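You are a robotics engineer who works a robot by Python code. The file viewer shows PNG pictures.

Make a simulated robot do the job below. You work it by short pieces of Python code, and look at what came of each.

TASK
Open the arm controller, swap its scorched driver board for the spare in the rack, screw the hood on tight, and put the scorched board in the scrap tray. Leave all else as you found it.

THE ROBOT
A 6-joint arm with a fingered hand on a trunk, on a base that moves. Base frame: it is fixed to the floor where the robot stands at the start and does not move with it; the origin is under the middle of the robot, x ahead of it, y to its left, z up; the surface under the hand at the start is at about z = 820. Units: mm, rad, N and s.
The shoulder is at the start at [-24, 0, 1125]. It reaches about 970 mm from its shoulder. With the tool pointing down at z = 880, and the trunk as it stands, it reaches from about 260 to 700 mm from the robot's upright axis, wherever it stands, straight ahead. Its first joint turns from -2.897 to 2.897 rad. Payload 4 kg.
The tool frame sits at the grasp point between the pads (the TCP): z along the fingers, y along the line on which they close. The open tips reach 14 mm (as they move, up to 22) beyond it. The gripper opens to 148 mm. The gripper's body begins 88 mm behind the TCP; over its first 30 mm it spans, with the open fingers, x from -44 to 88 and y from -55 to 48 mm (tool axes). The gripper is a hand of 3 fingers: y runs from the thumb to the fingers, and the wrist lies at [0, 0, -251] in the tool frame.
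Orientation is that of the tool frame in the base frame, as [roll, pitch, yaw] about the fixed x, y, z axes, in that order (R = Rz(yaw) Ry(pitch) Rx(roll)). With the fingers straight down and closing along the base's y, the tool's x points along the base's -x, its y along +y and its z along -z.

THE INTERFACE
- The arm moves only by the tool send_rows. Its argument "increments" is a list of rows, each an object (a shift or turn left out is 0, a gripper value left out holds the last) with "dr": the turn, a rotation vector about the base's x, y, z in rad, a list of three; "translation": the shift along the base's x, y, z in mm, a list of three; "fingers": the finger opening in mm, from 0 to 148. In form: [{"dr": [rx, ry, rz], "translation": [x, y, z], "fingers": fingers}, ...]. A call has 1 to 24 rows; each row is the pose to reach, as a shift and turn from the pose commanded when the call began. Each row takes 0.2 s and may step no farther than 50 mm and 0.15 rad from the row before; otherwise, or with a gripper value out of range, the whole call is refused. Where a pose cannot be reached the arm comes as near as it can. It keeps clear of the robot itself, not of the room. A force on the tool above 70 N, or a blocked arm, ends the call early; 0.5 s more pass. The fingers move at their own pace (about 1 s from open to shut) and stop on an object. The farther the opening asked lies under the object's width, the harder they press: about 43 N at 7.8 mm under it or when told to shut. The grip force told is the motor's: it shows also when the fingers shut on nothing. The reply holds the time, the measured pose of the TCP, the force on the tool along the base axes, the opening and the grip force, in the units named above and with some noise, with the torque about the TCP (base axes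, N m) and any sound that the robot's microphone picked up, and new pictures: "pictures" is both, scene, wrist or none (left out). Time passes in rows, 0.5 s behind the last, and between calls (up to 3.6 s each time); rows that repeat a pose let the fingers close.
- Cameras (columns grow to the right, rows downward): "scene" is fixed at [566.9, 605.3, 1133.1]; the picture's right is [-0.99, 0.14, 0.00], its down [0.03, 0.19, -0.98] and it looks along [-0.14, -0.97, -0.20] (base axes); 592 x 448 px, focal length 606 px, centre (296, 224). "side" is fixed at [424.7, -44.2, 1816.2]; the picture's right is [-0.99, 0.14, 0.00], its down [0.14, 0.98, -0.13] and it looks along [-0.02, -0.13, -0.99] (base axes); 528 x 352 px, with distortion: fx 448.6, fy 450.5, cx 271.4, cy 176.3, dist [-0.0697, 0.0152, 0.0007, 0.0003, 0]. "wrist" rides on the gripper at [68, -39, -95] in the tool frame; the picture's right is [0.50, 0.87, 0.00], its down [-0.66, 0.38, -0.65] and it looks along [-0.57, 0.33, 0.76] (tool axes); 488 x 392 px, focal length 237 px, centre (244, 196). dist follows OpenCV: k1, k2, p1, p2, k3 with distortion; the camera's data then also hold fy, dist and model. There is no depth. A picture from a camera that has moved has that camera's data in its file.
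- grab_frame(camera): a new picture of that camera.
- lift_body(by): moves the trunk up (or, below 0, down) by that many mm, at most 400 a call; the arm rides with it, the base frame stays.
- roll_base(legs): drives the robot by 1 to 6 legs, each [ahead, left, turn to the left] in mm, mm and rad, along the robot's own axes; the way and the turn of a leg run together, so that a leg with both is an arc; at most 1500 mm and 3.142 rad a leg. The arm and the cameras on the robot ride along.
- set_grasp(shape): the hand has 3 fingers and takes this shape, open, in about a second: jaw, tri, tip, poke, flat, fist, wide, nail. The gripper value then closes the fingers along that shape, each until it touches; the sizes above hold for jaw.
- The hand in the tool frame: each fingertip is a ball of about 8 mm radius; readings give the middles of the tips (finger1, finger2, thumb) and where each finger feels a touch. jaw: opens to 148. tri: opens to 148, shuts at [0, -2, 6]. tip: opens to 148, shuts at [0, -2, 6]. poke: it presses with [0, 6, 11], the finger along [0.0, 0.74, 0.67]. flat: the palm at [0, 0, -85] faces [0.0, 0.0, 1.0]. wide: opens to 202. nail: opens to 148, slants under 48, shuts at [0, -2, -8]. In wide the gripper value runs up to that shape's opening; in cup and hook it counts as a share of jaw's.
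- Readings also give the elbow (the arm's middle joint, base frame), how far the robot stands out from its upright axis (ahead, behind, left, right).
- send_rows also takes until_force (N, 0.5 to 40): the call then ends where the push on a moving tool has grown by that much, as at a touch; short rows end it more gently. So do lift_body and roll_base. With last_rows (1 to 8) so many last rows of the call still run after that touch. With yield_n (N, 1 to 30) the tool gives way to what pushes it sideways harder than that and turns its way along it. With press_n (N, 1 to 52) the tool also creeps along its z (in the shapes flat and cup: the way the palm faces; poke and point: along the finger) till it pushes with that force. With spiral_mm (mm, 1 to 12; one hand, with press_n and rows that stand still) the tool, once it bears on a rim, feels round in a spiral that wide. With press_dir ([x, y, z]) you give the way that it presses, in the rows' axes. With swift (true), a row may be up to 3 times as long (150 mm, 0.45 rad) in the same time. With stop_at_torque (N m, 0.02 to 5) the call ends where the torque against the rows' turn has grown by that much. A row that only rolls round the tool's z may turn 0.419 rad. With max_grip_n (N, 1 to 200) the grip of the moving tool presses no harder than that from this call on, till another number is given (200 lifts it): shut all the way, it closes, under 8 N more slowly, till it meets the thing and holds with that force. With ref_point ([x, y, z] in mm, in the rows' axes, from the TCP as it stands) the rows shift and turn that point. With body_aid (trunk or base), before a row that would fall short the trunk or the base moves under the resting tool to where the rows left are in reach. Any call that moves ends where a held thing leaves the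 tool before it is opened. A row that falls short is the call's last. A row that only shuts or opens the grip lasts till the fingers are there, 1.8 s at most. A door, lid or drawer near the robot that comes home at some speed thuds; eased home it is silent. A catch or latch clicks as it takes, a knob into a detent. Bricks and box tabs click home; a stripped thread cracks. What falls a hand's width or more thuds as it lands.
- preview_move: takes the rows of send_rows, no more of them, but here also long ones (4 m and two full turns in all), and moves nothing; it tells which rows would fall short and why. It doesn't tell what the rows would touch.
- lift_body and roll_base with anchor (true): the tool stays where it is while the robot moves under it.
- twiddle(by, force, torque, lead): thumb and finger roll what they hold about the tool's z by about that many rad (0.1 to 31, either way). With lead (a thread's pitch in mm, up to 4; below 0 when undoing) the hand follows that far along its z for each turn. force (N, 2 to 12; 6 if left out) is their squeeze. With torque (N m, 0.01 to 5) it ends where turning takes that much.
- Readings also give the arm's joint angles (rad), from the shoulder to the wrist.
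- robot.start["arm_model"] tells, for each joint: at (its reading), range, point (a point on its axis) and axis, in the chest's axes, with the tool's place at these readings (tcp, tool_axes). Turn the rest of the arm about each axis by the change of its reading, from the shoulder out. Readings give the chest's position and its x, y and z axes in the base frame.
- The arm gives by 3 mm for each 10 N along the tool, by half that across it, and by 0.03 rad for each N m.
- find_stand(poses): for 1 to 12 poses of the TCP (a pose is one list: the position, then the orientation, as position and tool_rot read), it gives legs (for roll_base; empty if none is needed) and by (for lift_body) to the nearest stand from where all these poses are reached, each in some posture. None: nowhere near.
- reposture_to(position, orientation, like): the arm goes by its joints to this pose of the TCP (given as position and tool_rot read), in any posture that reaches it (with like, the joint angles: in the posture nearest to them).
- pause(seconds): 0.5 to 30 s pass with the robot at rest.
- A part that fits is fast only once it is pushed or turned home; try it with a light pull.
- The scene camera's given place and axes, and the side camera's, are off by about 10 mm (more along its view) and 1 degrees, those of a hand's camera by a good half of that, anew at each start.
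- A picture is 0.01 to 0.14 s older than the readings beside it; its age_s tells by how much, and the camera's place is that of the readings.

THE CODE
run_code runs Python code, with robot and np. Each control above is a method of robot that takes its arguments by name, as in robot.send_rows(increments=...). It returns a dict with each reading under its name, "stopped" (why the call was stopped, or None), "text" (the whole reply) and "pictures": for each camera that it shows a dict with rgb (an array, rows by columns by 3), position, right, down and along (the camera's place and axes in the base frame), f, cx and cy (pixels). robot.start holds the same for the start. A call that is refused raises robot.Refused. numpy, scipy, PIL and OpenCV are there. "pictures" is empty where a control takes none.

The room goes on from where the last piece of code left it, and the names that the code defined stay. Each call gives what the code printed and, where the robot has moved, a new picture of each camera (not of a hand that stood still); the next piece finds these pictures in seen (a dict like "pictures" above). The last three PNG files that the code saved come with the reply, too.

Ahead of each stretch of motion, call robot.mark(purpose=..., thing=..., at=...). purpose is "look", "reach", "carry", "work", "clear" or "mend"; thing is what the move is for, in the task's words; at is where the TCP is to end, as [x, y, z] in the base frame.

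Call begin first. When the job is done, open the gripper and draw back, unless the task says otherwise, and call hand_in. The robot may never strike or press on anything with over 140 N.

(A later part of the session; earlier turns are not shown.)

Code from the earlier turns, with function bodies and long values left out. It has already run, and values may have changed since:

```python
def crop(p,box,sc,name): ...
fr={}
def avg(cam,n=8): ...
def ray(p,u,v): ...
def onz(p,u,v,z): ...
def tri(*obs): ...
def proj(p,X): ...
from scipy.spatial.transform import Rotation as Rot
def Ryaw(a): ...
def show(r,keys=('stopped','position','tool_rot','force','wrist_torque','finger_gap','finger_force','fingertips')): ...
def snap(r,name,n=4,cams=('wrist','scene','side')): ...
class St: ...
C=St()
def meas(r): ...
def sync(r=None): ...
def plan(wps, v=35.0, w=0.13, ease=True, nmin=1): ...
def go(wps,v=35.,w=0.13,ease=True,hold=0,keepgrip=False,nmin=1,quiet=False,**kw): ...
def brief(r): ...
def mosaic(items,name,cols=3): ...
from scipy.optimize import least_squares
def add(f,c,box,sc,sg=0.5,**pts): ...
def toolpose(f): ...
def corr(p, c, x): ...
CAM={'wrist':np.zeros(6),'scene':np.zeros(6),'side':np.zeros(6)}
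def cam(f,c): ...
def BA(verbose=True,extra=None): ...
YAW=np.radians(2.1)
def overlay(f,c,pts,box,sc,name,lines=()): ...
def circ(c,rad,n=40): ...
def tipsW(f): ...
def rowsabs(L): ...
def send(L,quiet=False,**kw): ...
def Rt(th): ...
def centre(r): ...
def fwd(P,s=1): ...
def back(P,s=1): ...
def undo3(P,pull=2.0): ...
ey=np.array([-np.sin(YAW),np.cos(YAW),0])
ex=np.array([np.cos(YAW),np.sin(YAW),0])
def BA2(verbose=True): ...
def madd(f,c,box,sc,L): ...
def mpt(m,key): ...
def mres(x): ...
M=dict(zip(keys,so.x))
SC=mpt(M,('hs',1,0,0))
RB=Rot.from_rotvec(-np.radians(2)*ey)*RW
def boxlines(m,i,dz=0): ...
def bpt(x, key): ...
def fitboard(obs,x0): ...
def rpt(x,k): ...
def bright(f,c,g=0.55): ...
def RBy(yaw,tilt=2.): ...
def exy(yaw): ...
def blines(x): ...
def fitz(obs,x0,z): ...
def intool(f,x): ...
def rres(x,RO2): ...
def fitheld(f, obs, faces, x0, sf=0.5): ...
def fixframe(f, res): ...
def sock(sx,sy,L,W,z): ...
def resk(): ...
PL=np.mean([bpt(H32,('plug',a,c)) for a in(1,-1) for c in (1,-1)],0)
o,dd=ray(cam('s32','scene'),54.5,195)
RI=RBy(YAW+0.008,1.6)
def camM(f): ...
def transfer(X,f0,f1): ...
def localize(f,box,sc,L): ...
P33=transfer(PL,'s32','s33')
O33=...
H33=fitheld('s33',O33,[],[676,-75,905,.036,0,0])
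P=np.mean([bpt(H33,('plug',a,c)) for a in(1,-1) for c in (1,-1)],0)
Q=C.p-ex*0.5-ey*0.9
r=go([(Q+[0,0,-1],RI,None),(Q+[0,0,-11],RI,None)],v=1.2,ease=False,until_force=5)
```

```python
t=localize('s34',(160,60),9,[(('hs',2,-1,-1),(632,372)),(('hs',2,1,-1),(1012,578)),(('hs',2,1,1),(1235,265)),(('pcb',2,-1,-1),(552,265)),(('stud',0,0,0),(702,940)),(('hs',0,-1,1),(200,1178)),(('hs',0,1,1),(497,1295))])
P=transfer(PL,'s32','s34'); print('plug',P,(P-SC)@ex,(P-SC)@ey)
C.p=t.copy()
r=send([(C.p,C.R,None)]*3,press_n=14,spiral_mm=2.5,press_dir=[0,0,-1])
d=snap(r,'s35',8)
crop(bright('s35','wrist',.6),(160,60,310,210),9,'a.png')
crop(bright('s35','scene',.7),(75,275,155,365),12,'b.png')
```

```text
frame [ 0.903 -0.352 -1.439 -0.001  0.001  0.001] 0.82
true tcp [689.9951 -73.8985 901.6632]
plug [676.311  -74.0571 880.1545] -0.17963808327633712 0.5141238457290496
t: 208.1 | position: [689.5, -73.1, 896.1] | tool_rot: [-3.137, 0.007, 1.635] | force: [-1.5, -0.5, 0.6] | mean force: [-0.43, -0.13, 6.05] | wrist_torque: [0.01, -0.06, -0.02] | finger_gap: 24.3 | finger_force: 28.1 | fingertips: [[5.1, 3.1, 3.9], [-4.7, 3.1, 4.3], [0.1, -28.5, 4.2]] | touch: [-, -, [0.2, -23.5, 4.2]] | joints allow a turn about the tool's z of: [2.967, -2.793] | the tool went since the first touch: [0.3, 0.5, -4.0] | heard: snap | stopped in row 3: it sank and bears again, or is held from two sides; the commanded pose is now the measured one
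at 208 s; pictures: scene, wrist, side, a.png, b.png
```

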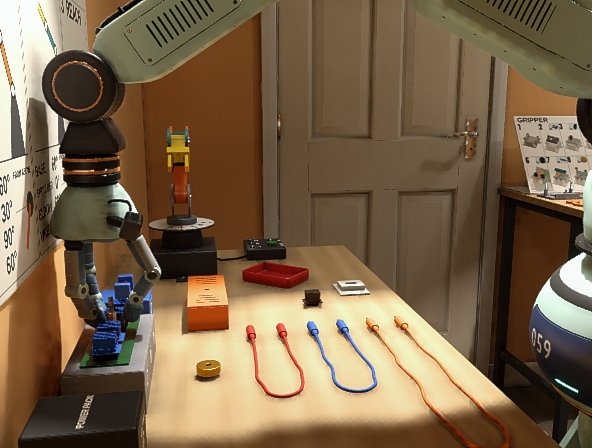

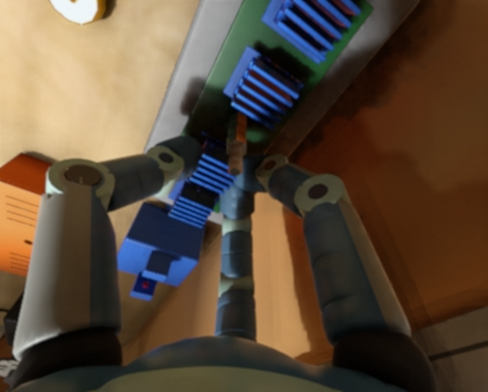

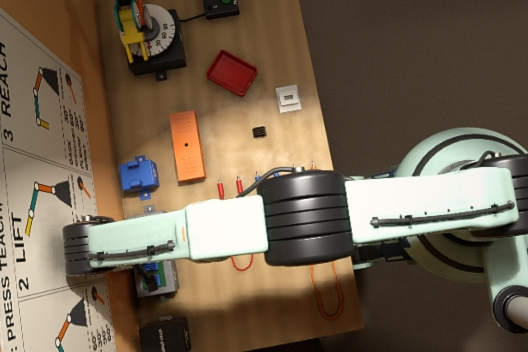

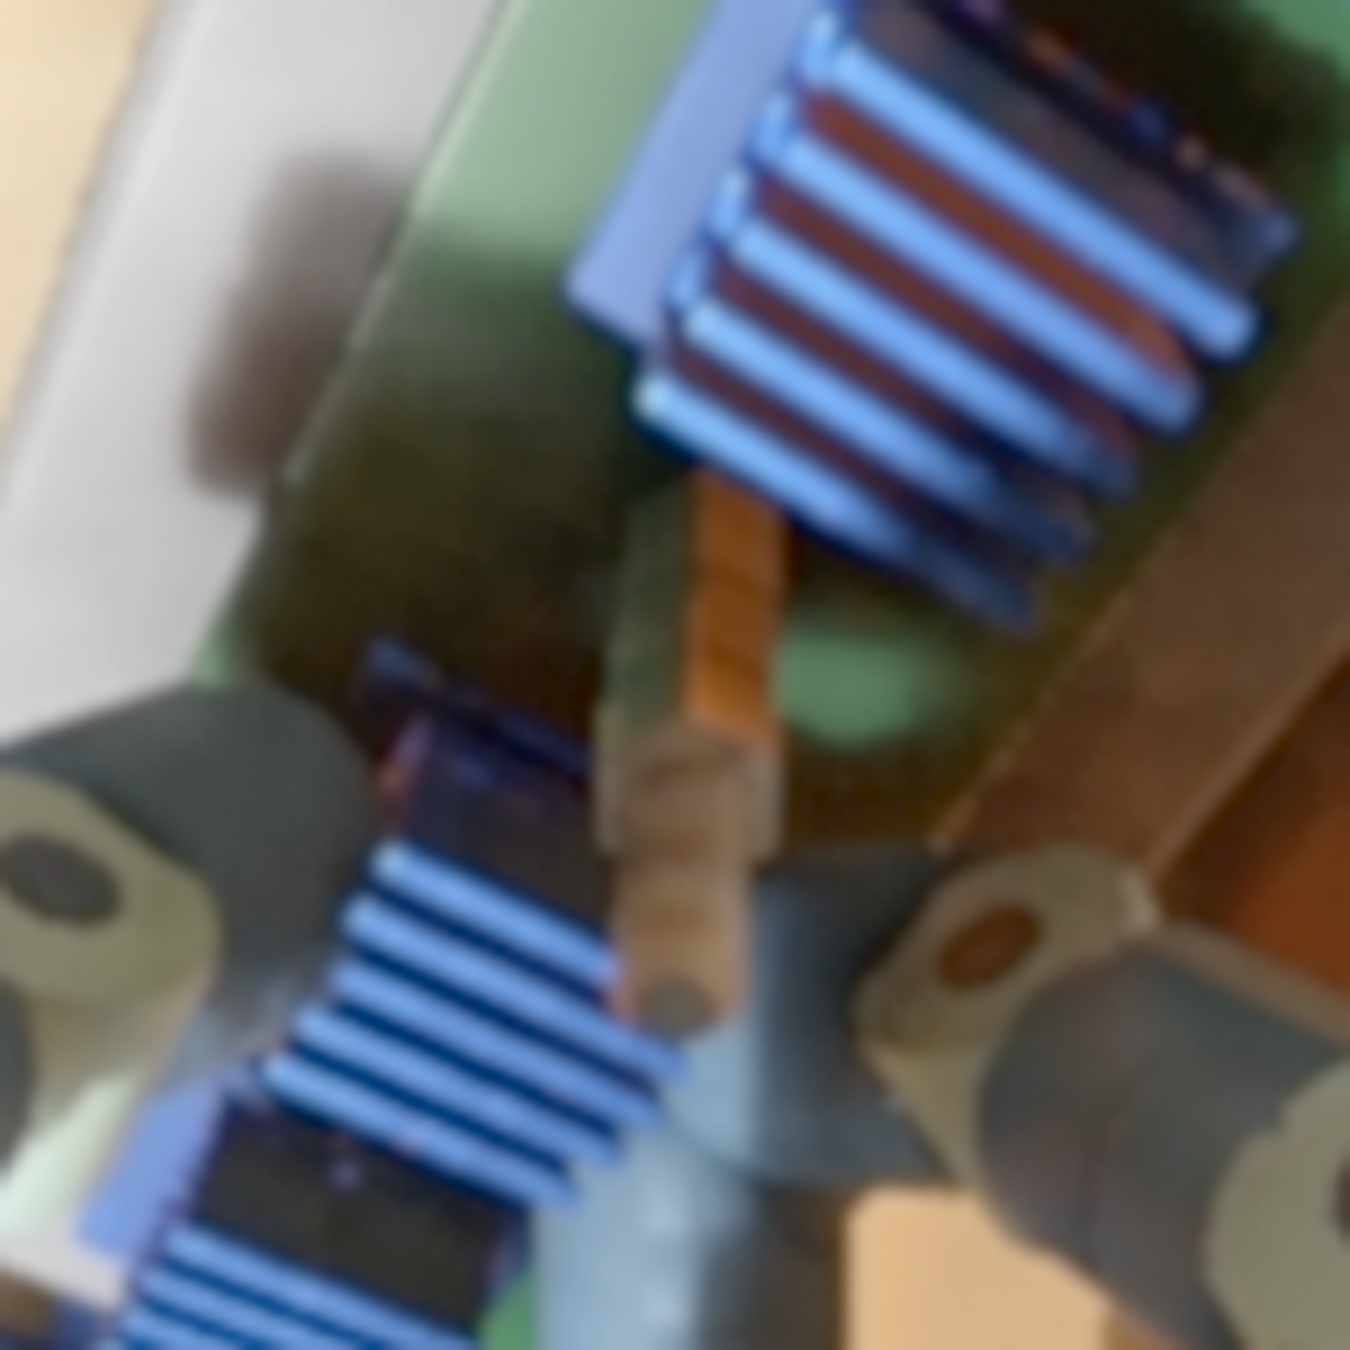

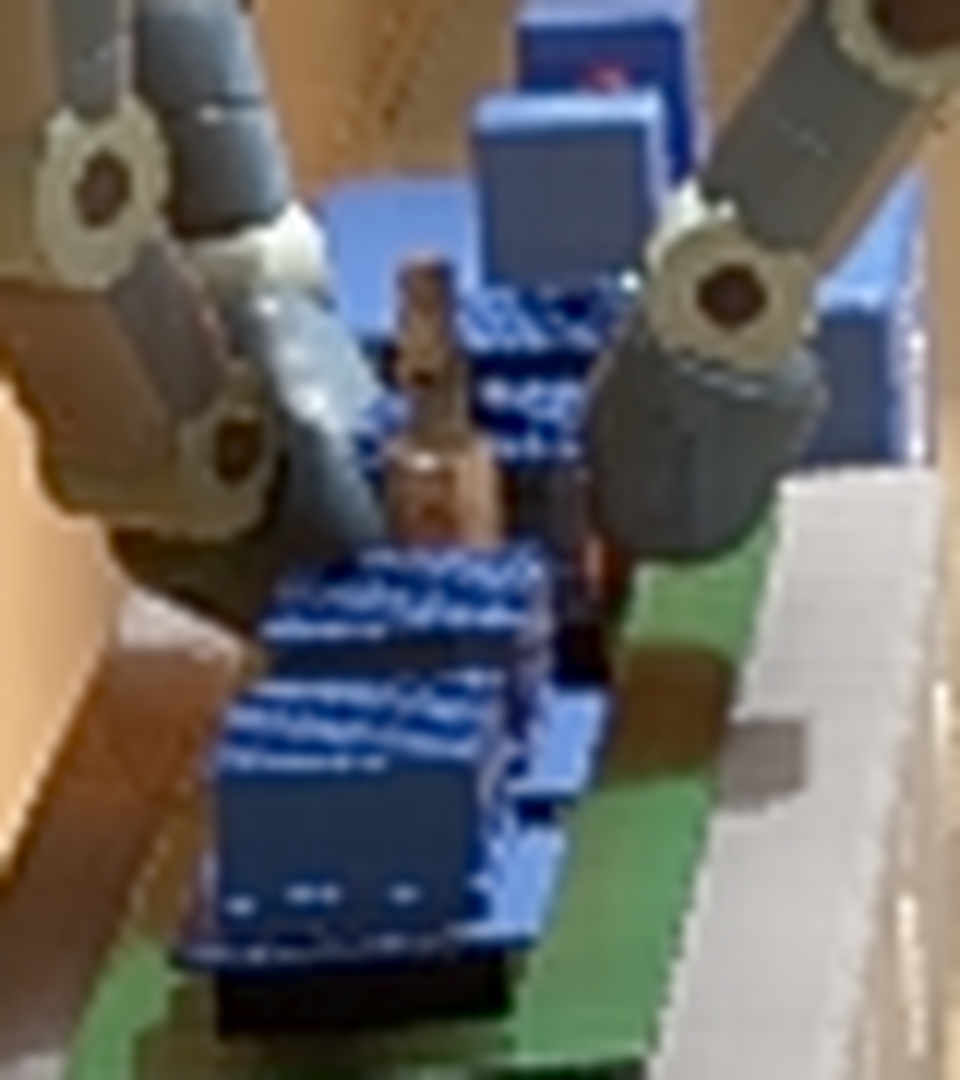

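```python
Q=C.p+[0,0,1.5]
r=send([(Q,C.R,None)]*4)
```

```text
t: 209.0 | position: [689.4, -73.0, 896.3] | tool_rot: [-3.139, 0.007, 1.635] | force: [-0.8, -2.9, -2.7] | mean force: [-1.53, -1.81, -2.36] | wrist_torque: [0.02, -0.07, 0.05] | finger_gap: 24.3 | finger_force: 28.9 | fingertips: [[5.1, 3.1, 3.9], [-4.7, 3.1, 4.3], [0.1, -28.5, 4.2]] | touch: [-, -, [0.2, -24.4, 4.3]] | joints allow a turn about the tool's z of: [2.967, -2.793]
at 209 s; pictures: scene, wrist, side
```

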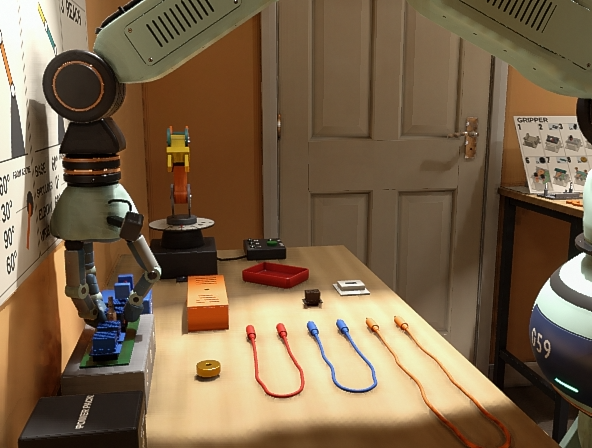

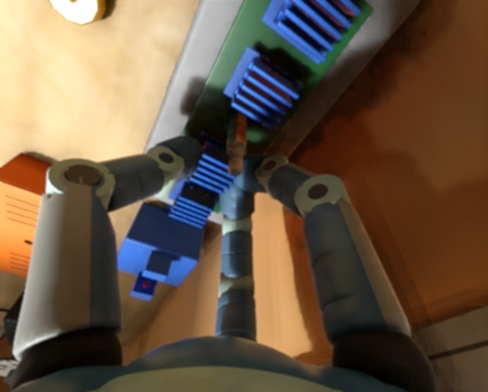

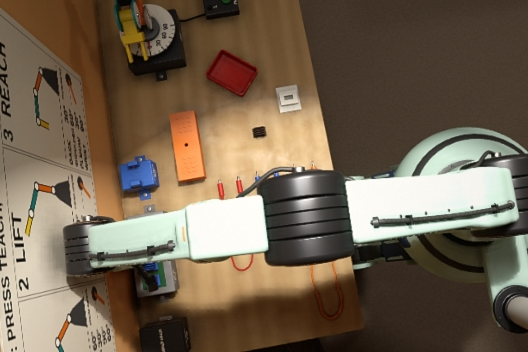

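```python
robot.mark(purpose='clear',thing='spare driver board',at=[686,-75,940])
p0,R0=C.p.copy(),C.R
r=send([(p0+[0,0,-.7],R0,52),(p0+[-1,-.5,4],Rot.from_rotvec(-0.01*ey)*R0,52),(p0+[-2,-1,18],RBy(YAW+.01,1),52),(p0+[-2.5,-1,36],RB,52),(p0+[-5,-2,46],RB,52)],max_grip_n=5)
d=snap(r,'s36',8)
crop(bright('s36','wrist',.7),(150,40,340,230),7,'a.png')
crop(bright('s36','scene',.8),(75,285,155,375),12,'b.png')
mosaic([(fr['s36']['side'],(160,100,215,190),10),(fr['s36']['scene'],(175,260,245,340),11)],'c.png',2)
```

```text
t: 211.0 | position: [684.9, -75.6, 942.2] | tool_rot: [3.103, 0.006, 1.598] | force: [-0.4, 0.5, 1.0] | wrist_torque: [-0.01, 0.01, 0.02] | finger_gap: 51.3 | finger_force: 0.1 | fingertips: [[28.6, 17.4, 6.1], [-28.8, 16.6, 6.6], [-0.3, -34.7, 6.2]] | joints allow a turn about the tool's z of: [2.967, -2.967]
at 211 s; pictures: scene, wrist, side, a.png, b.png, c.png
```

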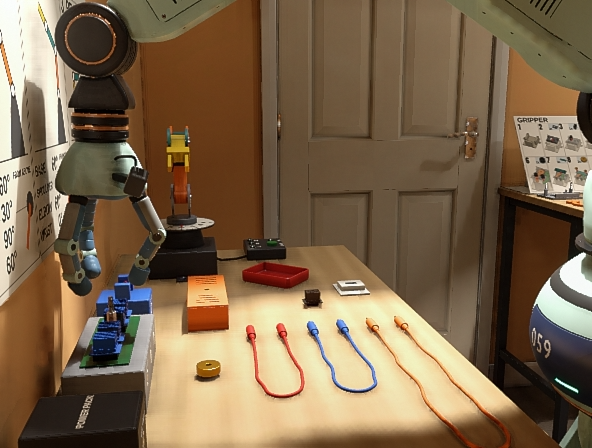

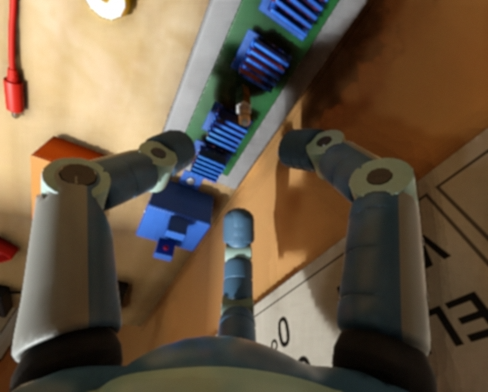

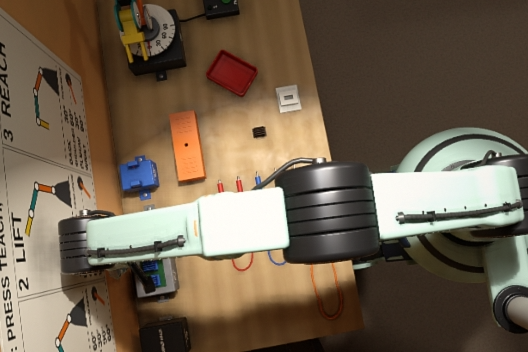

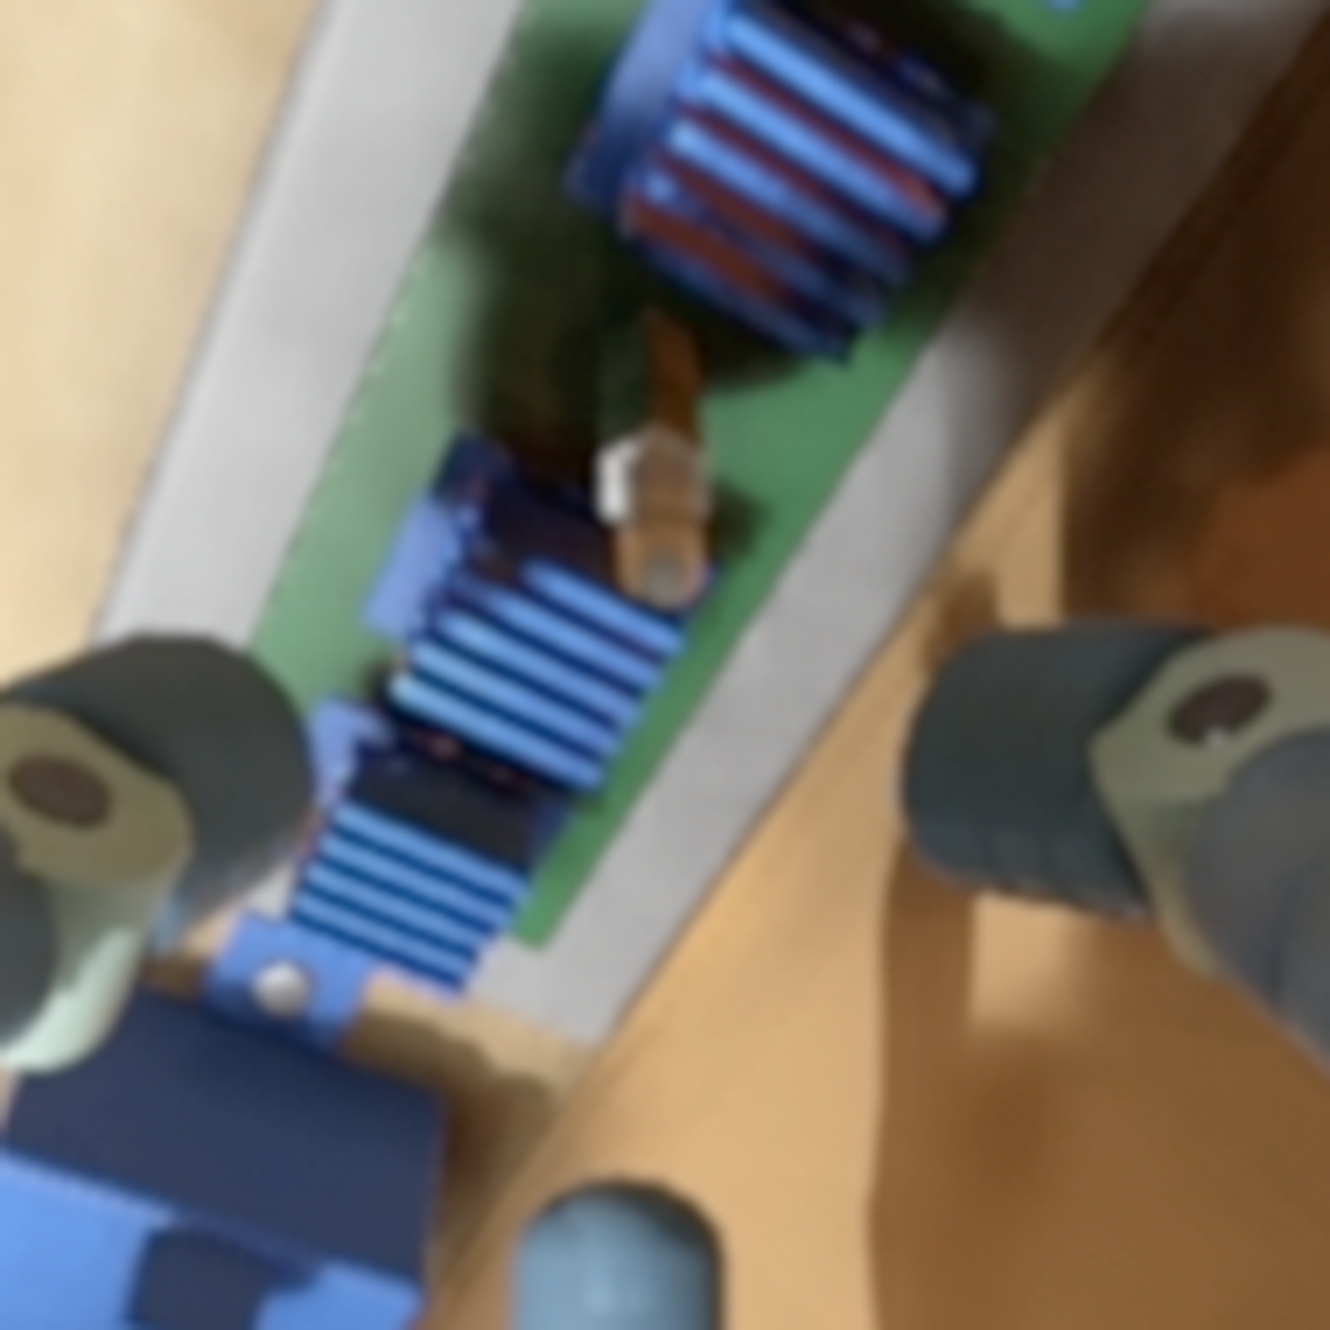

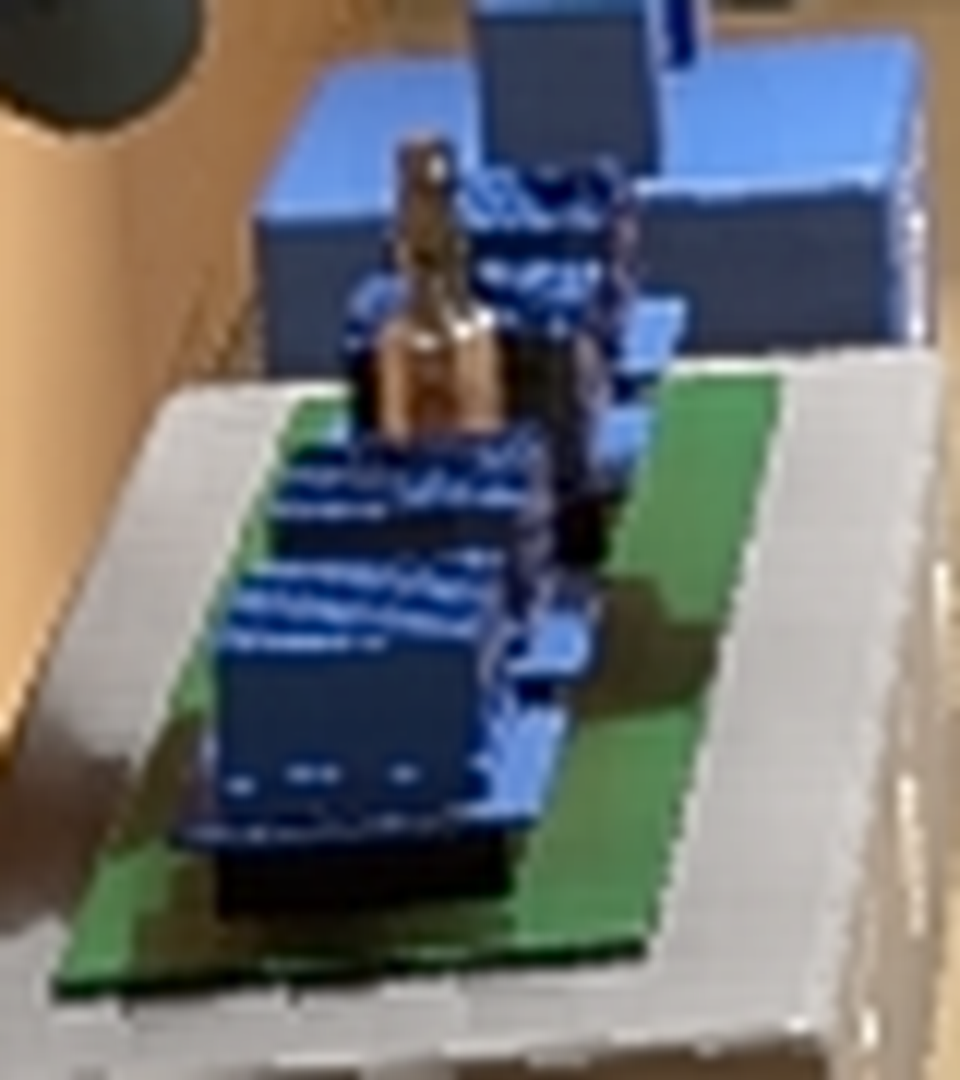

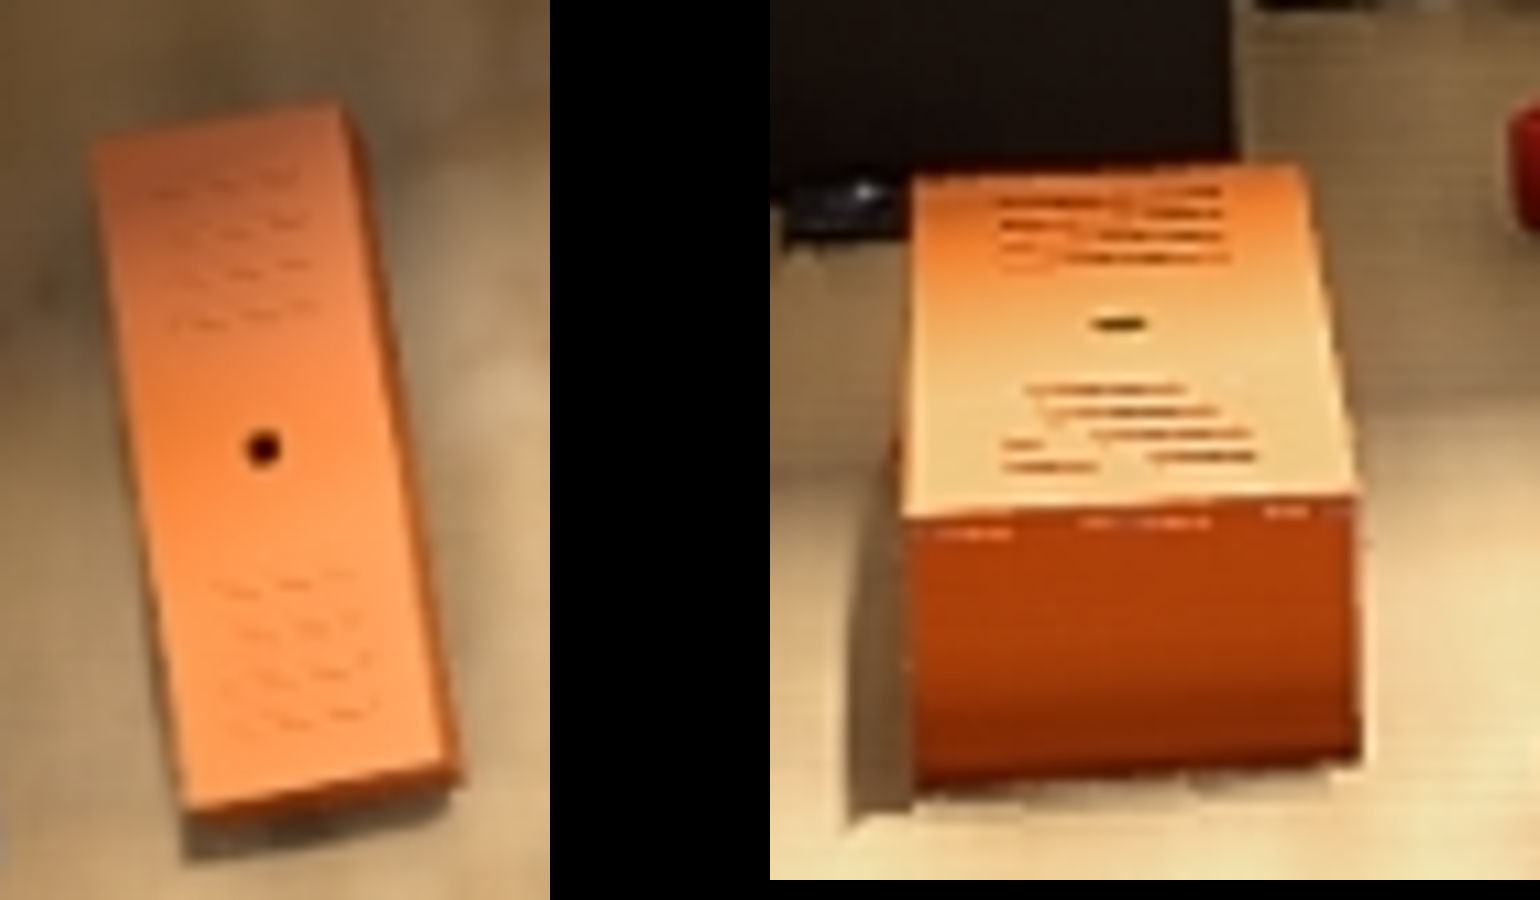

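```python
localize('s36',(150,40),7,[(('hs',2,1,1),(980,172)),(('hs',2,1,-1),(845,362)),(('pcb',2,-1,-1),(565,188)),(('stud',0,0,0),(665,572)),(('hs',0,-1,1),(340,800)),(('hs',0,1,1),(530,880)),(('hs',0,1,-1),(460,1000)),(('hs',0,-1,-1),(287,920))])
fitboard([('s36','wrist',(150,40),7,[(('hs',1,1),(690,630)),(('hs',1,-1),(592,792)),(('hs',-1,-1),(385,697)),(('pcb',-1,1),(465,432)),(('pcb',-1,-1),(362,618))]),('s36','scene',(75,285),12,[(('pcb',-1,-1),(655,405)),(('pcb',-1,1),(635,470))])],[676,-74,897,.036]); print(SC)
def hpt(x,k):
    t,sx,sy=k; q=np.array([sx*55.5/2,sy*149/2,{'t':0,'b':-36.3}[t]])
    R=Rot.from_euler('z',x[3]) if len(x)==4 else Rot.from_rotvec([x[4],x[5],0])*Rot.from_euler('z',x[3])
    return x[:3]+R.apply(q)
def fithood(obs,x0):
    so=least_squares(lambda x:np.concatenate([proj(cam(fn,c),hpt(x,k))-[b[0]+p[0]/sc,b[1]+p[1]/sc] for fn,c,b,sc,L in obs for k,p in L]),np.array(x0,float),loss='soft_l1')
    print('hood',so.x.round(3),'sd',(np.sqrt(np.diag(np.linalg.inv(so.jac.T@so.jac)))*.5).round(3),'rms',np.sqrt(np.mean(so.fun**2)).round(2)); return so.x
HD=fithood([('s36','side',(160,100),10,[(('t',1,-1),(88,140)),(('t',-1,-1),(337,98)),(('t',-1,1),(443,757)),(('t',1,1),(188,810)),(('t',0,0),(264,448))]),
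('s36','scene',(175,260),11,[(('t',1,-1),(912-770,181)),(('t',-1,-1),(1302-770,163)),(('t',-1,1),(1358-770,492)),(('t',1,1),(903-770,517)),(('t',0,0),(1118-770,323)),(('b',1,1),(915-770,790)),(('b',-1,1),(1362-770,762))])],[576,-272,858,.04])
RH2=RBy(HD[3],4.0); G3=HD[:3]+exy(HD[3])*11.2; G3[2]=852.5
robot.mark(purpose='reach',thing='hood',at=G3.round(1).tolist())
r=go([([660,-120,945],RB,62),([605,-235,920],RH2,98),(G3+[0,0,40],RH2,100),(G3+[0,0,6],RH2,98)],v=30)
d=snap(r,'s37',6)
def hlines(x): return [[hpt(x,('t',a,b)) for a,b in((1,1),(1,-1),(-1,-1),(-1,1),(1,1))]]
overlay('s37','wrist',tipsW('s37')+[HD[:3]],(0,0,488,392),3,'a.png',hlines(HD))
```

```text
frame [-0.255  0.335 -0.98  -0.001 -0.     0.001] 0.65
true tcp [684.4449 -75.4014 943.144 ]
board [676.059 -73.875 899.521   0.029] rms 0.83
[676.5094 -74.5643 897.7375]
hood [ 576.056 -271.876  857.929    0.036] sd [0.264 0.568 0.385 0.004] rms 0.28
t: 213.6 | position: [587.3, -272.7, 858.0] | tool_rot: [3.075, 0.004, 1.601] | force: [0.1, -0.4, 0.8] | wrist_torque: [-0.01, 0.0, 0.01] | finger_gap: 97.1 | finger_force: 0.1 | fingertips: [[49.5, 28.9, 5.9], [-50.0, 28.0, 5.7], [-0.1, -57.1, 6.2]] | joints allow a turn about the tool's z of: [3.491, -2.443]
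at 214 s; pictures: scene, wrist, side, a.png
```

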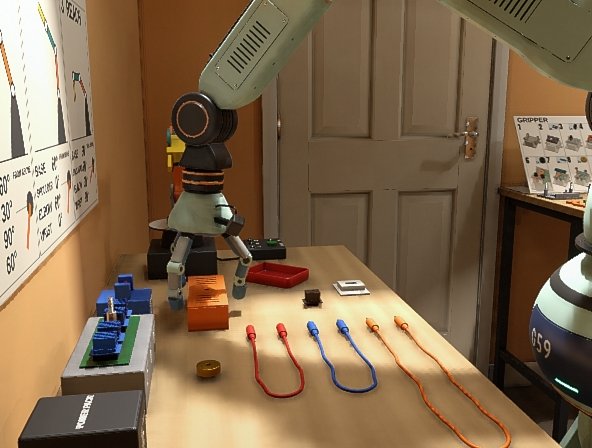

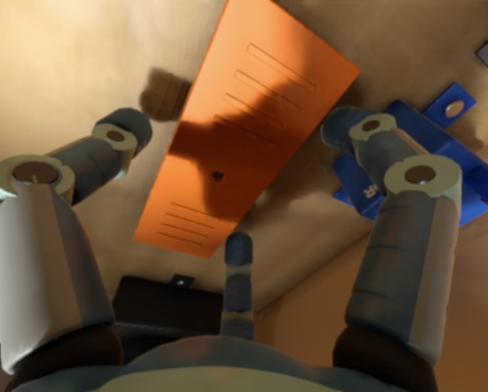

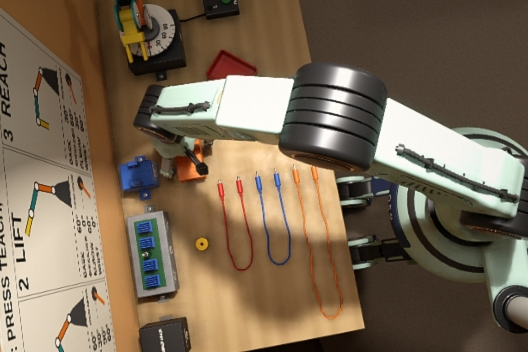

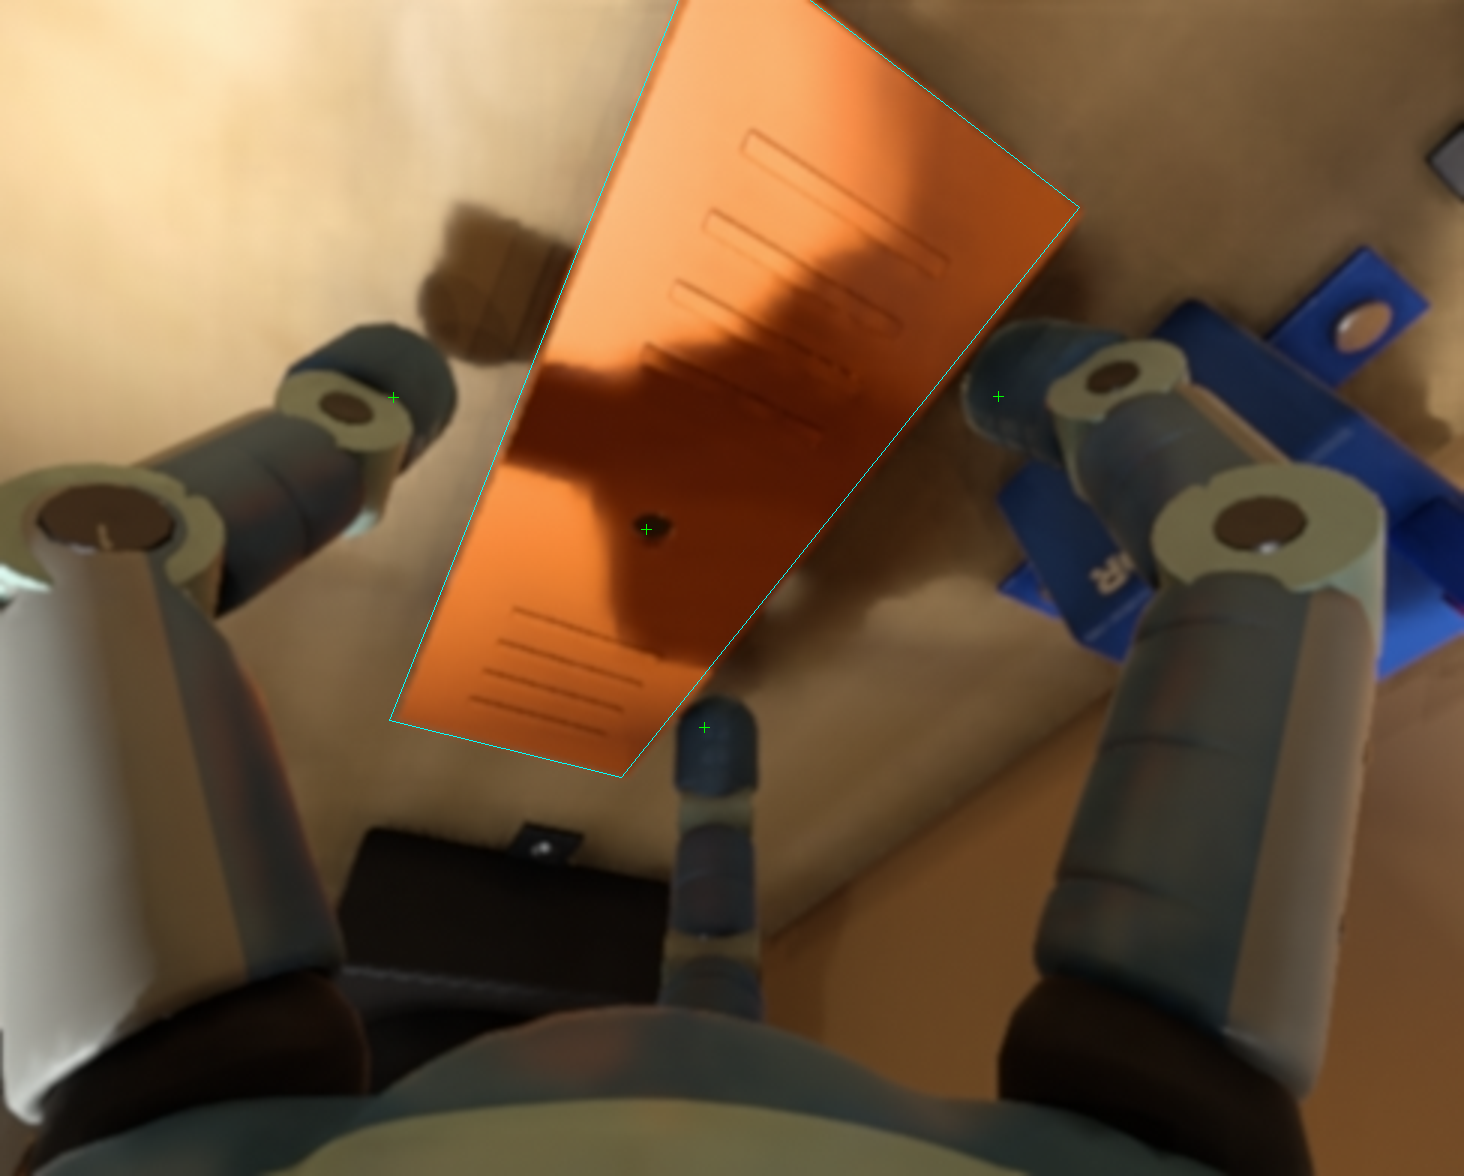

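```python
fr['s37']['scene']=avg('scene',16)
mosaic([(bright(k,'scene',.55),(95,292,145,342),16) for k in ('s14','s37')],'a.png',2)
mosaic([(bright(k,'side',.7),(130,215,170,265),16) for k in ('s14','s37')],'b.png',2)
overlay('s36','wrist',[],(185,85,275,195),12,'c.png',boxlines(M,1)+boxlines(M,0))
```

```text
at 214 s; pictures: a.png, b.png, c.png
```

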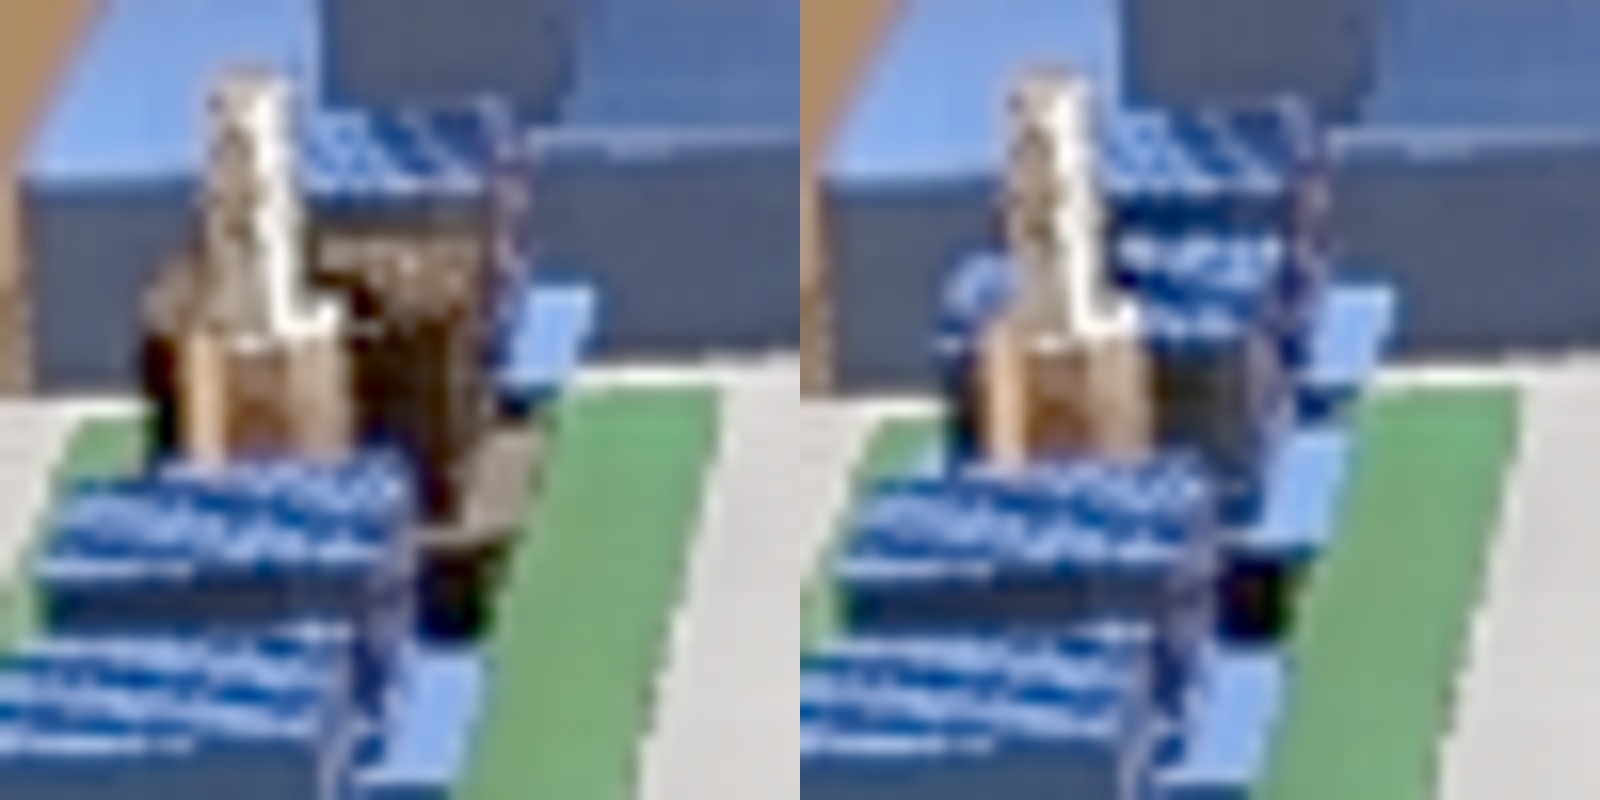

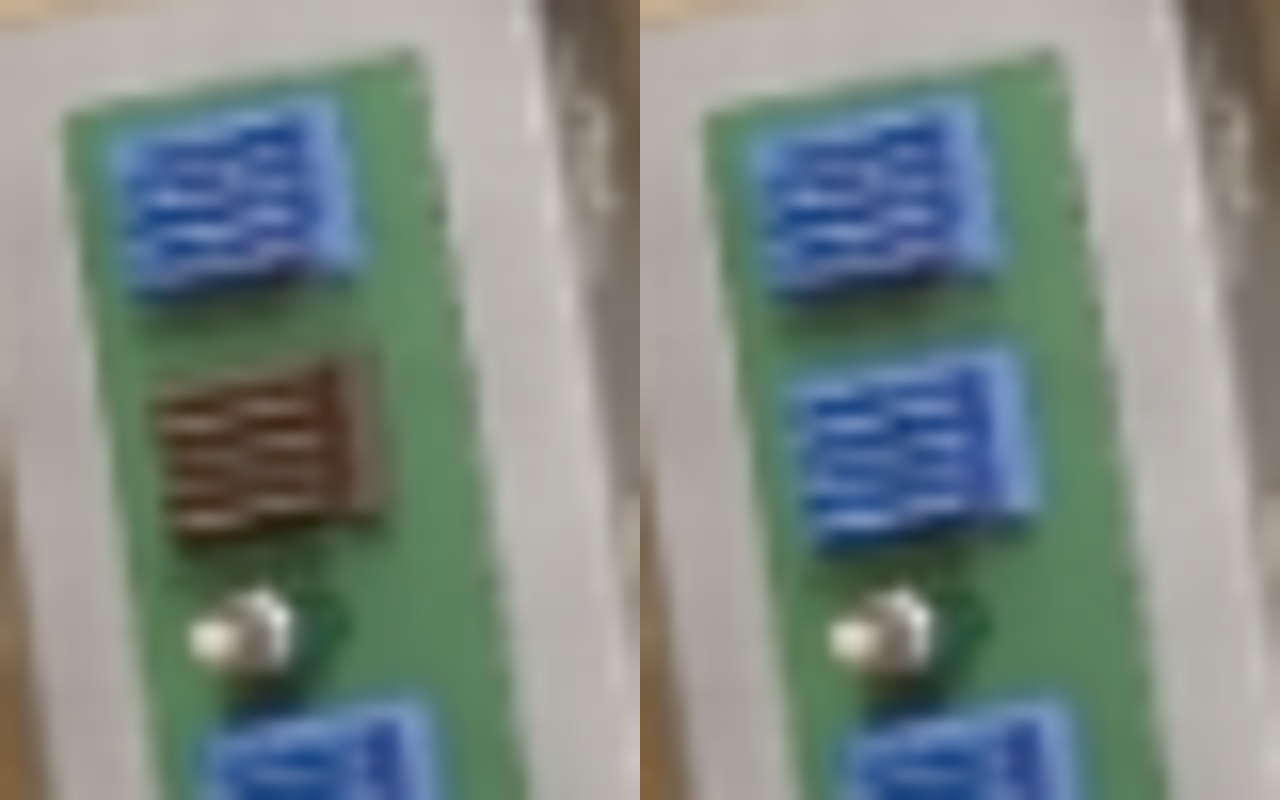

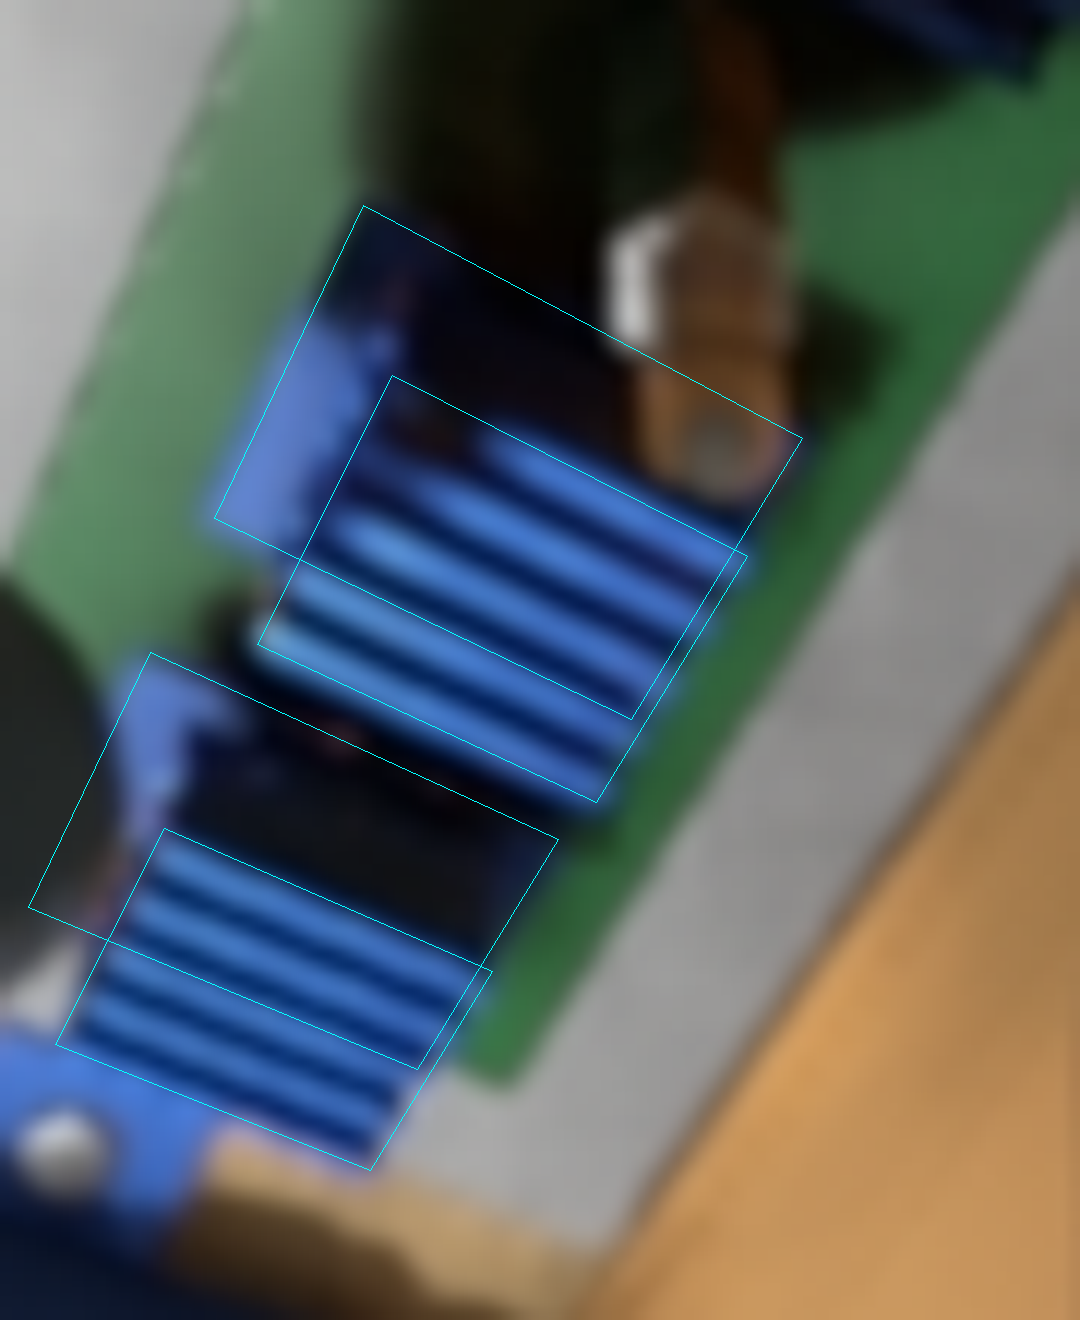

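```python
Q=C.p+[0.7,0.7,-6.0]
r=send([(C.p+[.4,.4,-3.5],RH2,92),(Q,RH2,86),(Q,RH2,60),(Q,RH2,60),(Q,RH2,60)],max_grip_n=14)
robot.mark(purpose='carry',thing='hood',at=[689,-51,902])
RH3=RBy(YAW,5.0)
r=go([(Q+[0,0,30],None,None),([598,-250,925],None,None),([635,-160,962],RH3,None),([675,-75,970],RH3,None),([688.5,-51,968],RH3,None),([688.5,-51,962],RH3,None)],v=32)
d=snap(r,'s38',10)
crop(d['wrist'],(0,0,488,392),3,'a.png')
crop(d['scene'],(55,225,165,345),10,'b.png')
```

```text
t: 215.5 | position: [588.7, -271.3, 850.9] | tool_rot: [3.075, 0.004, 1.601] | force: [-0.1, 0.3, 0.2] | mean force: [0.39, 0.05, 0.1] | wrist_torque: [-0.02, -0.01, -0.03] | finger_gap: 66.3 | finger_force: 13.6 | fingertips: [[24.6, 20.2, 3.4], [-24.1, 19.8, 3.2], [-0.1, -47.1, 5.8]] | touch: [[25.3, 13.9, 2.7], [-23.8, 13.8, 3.2], [0.1, -42.0, 5.6]] | joints allow a turn about the tool's z of: [3.491, -2.443]
t: 218.3 | position: [689.7, -51.5, 960.9] | tool_rot: [3.053, 0.004, 1.598] | force: [-0.6, -0.3, -1.3] | wrist_torque: [0.0, -0.03, -0.02] | finger_gap: 65.0 | finger_force: 13.9 | fingertips: [[22.8, 17.2, 3.8], [-22.9, 17.3, 3.9], [0.7, -48.5, 5.9]] | touch: [[22.7, 13.2, 5.8], [-22.9, 12.9, 7.2], [-0.1, -43.3, 6.0]] | joints allow a turn about the tool's z of: [2.967, -2.967]
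at 218 s; pictures: scene, wrist, side, a.png, b.png
```

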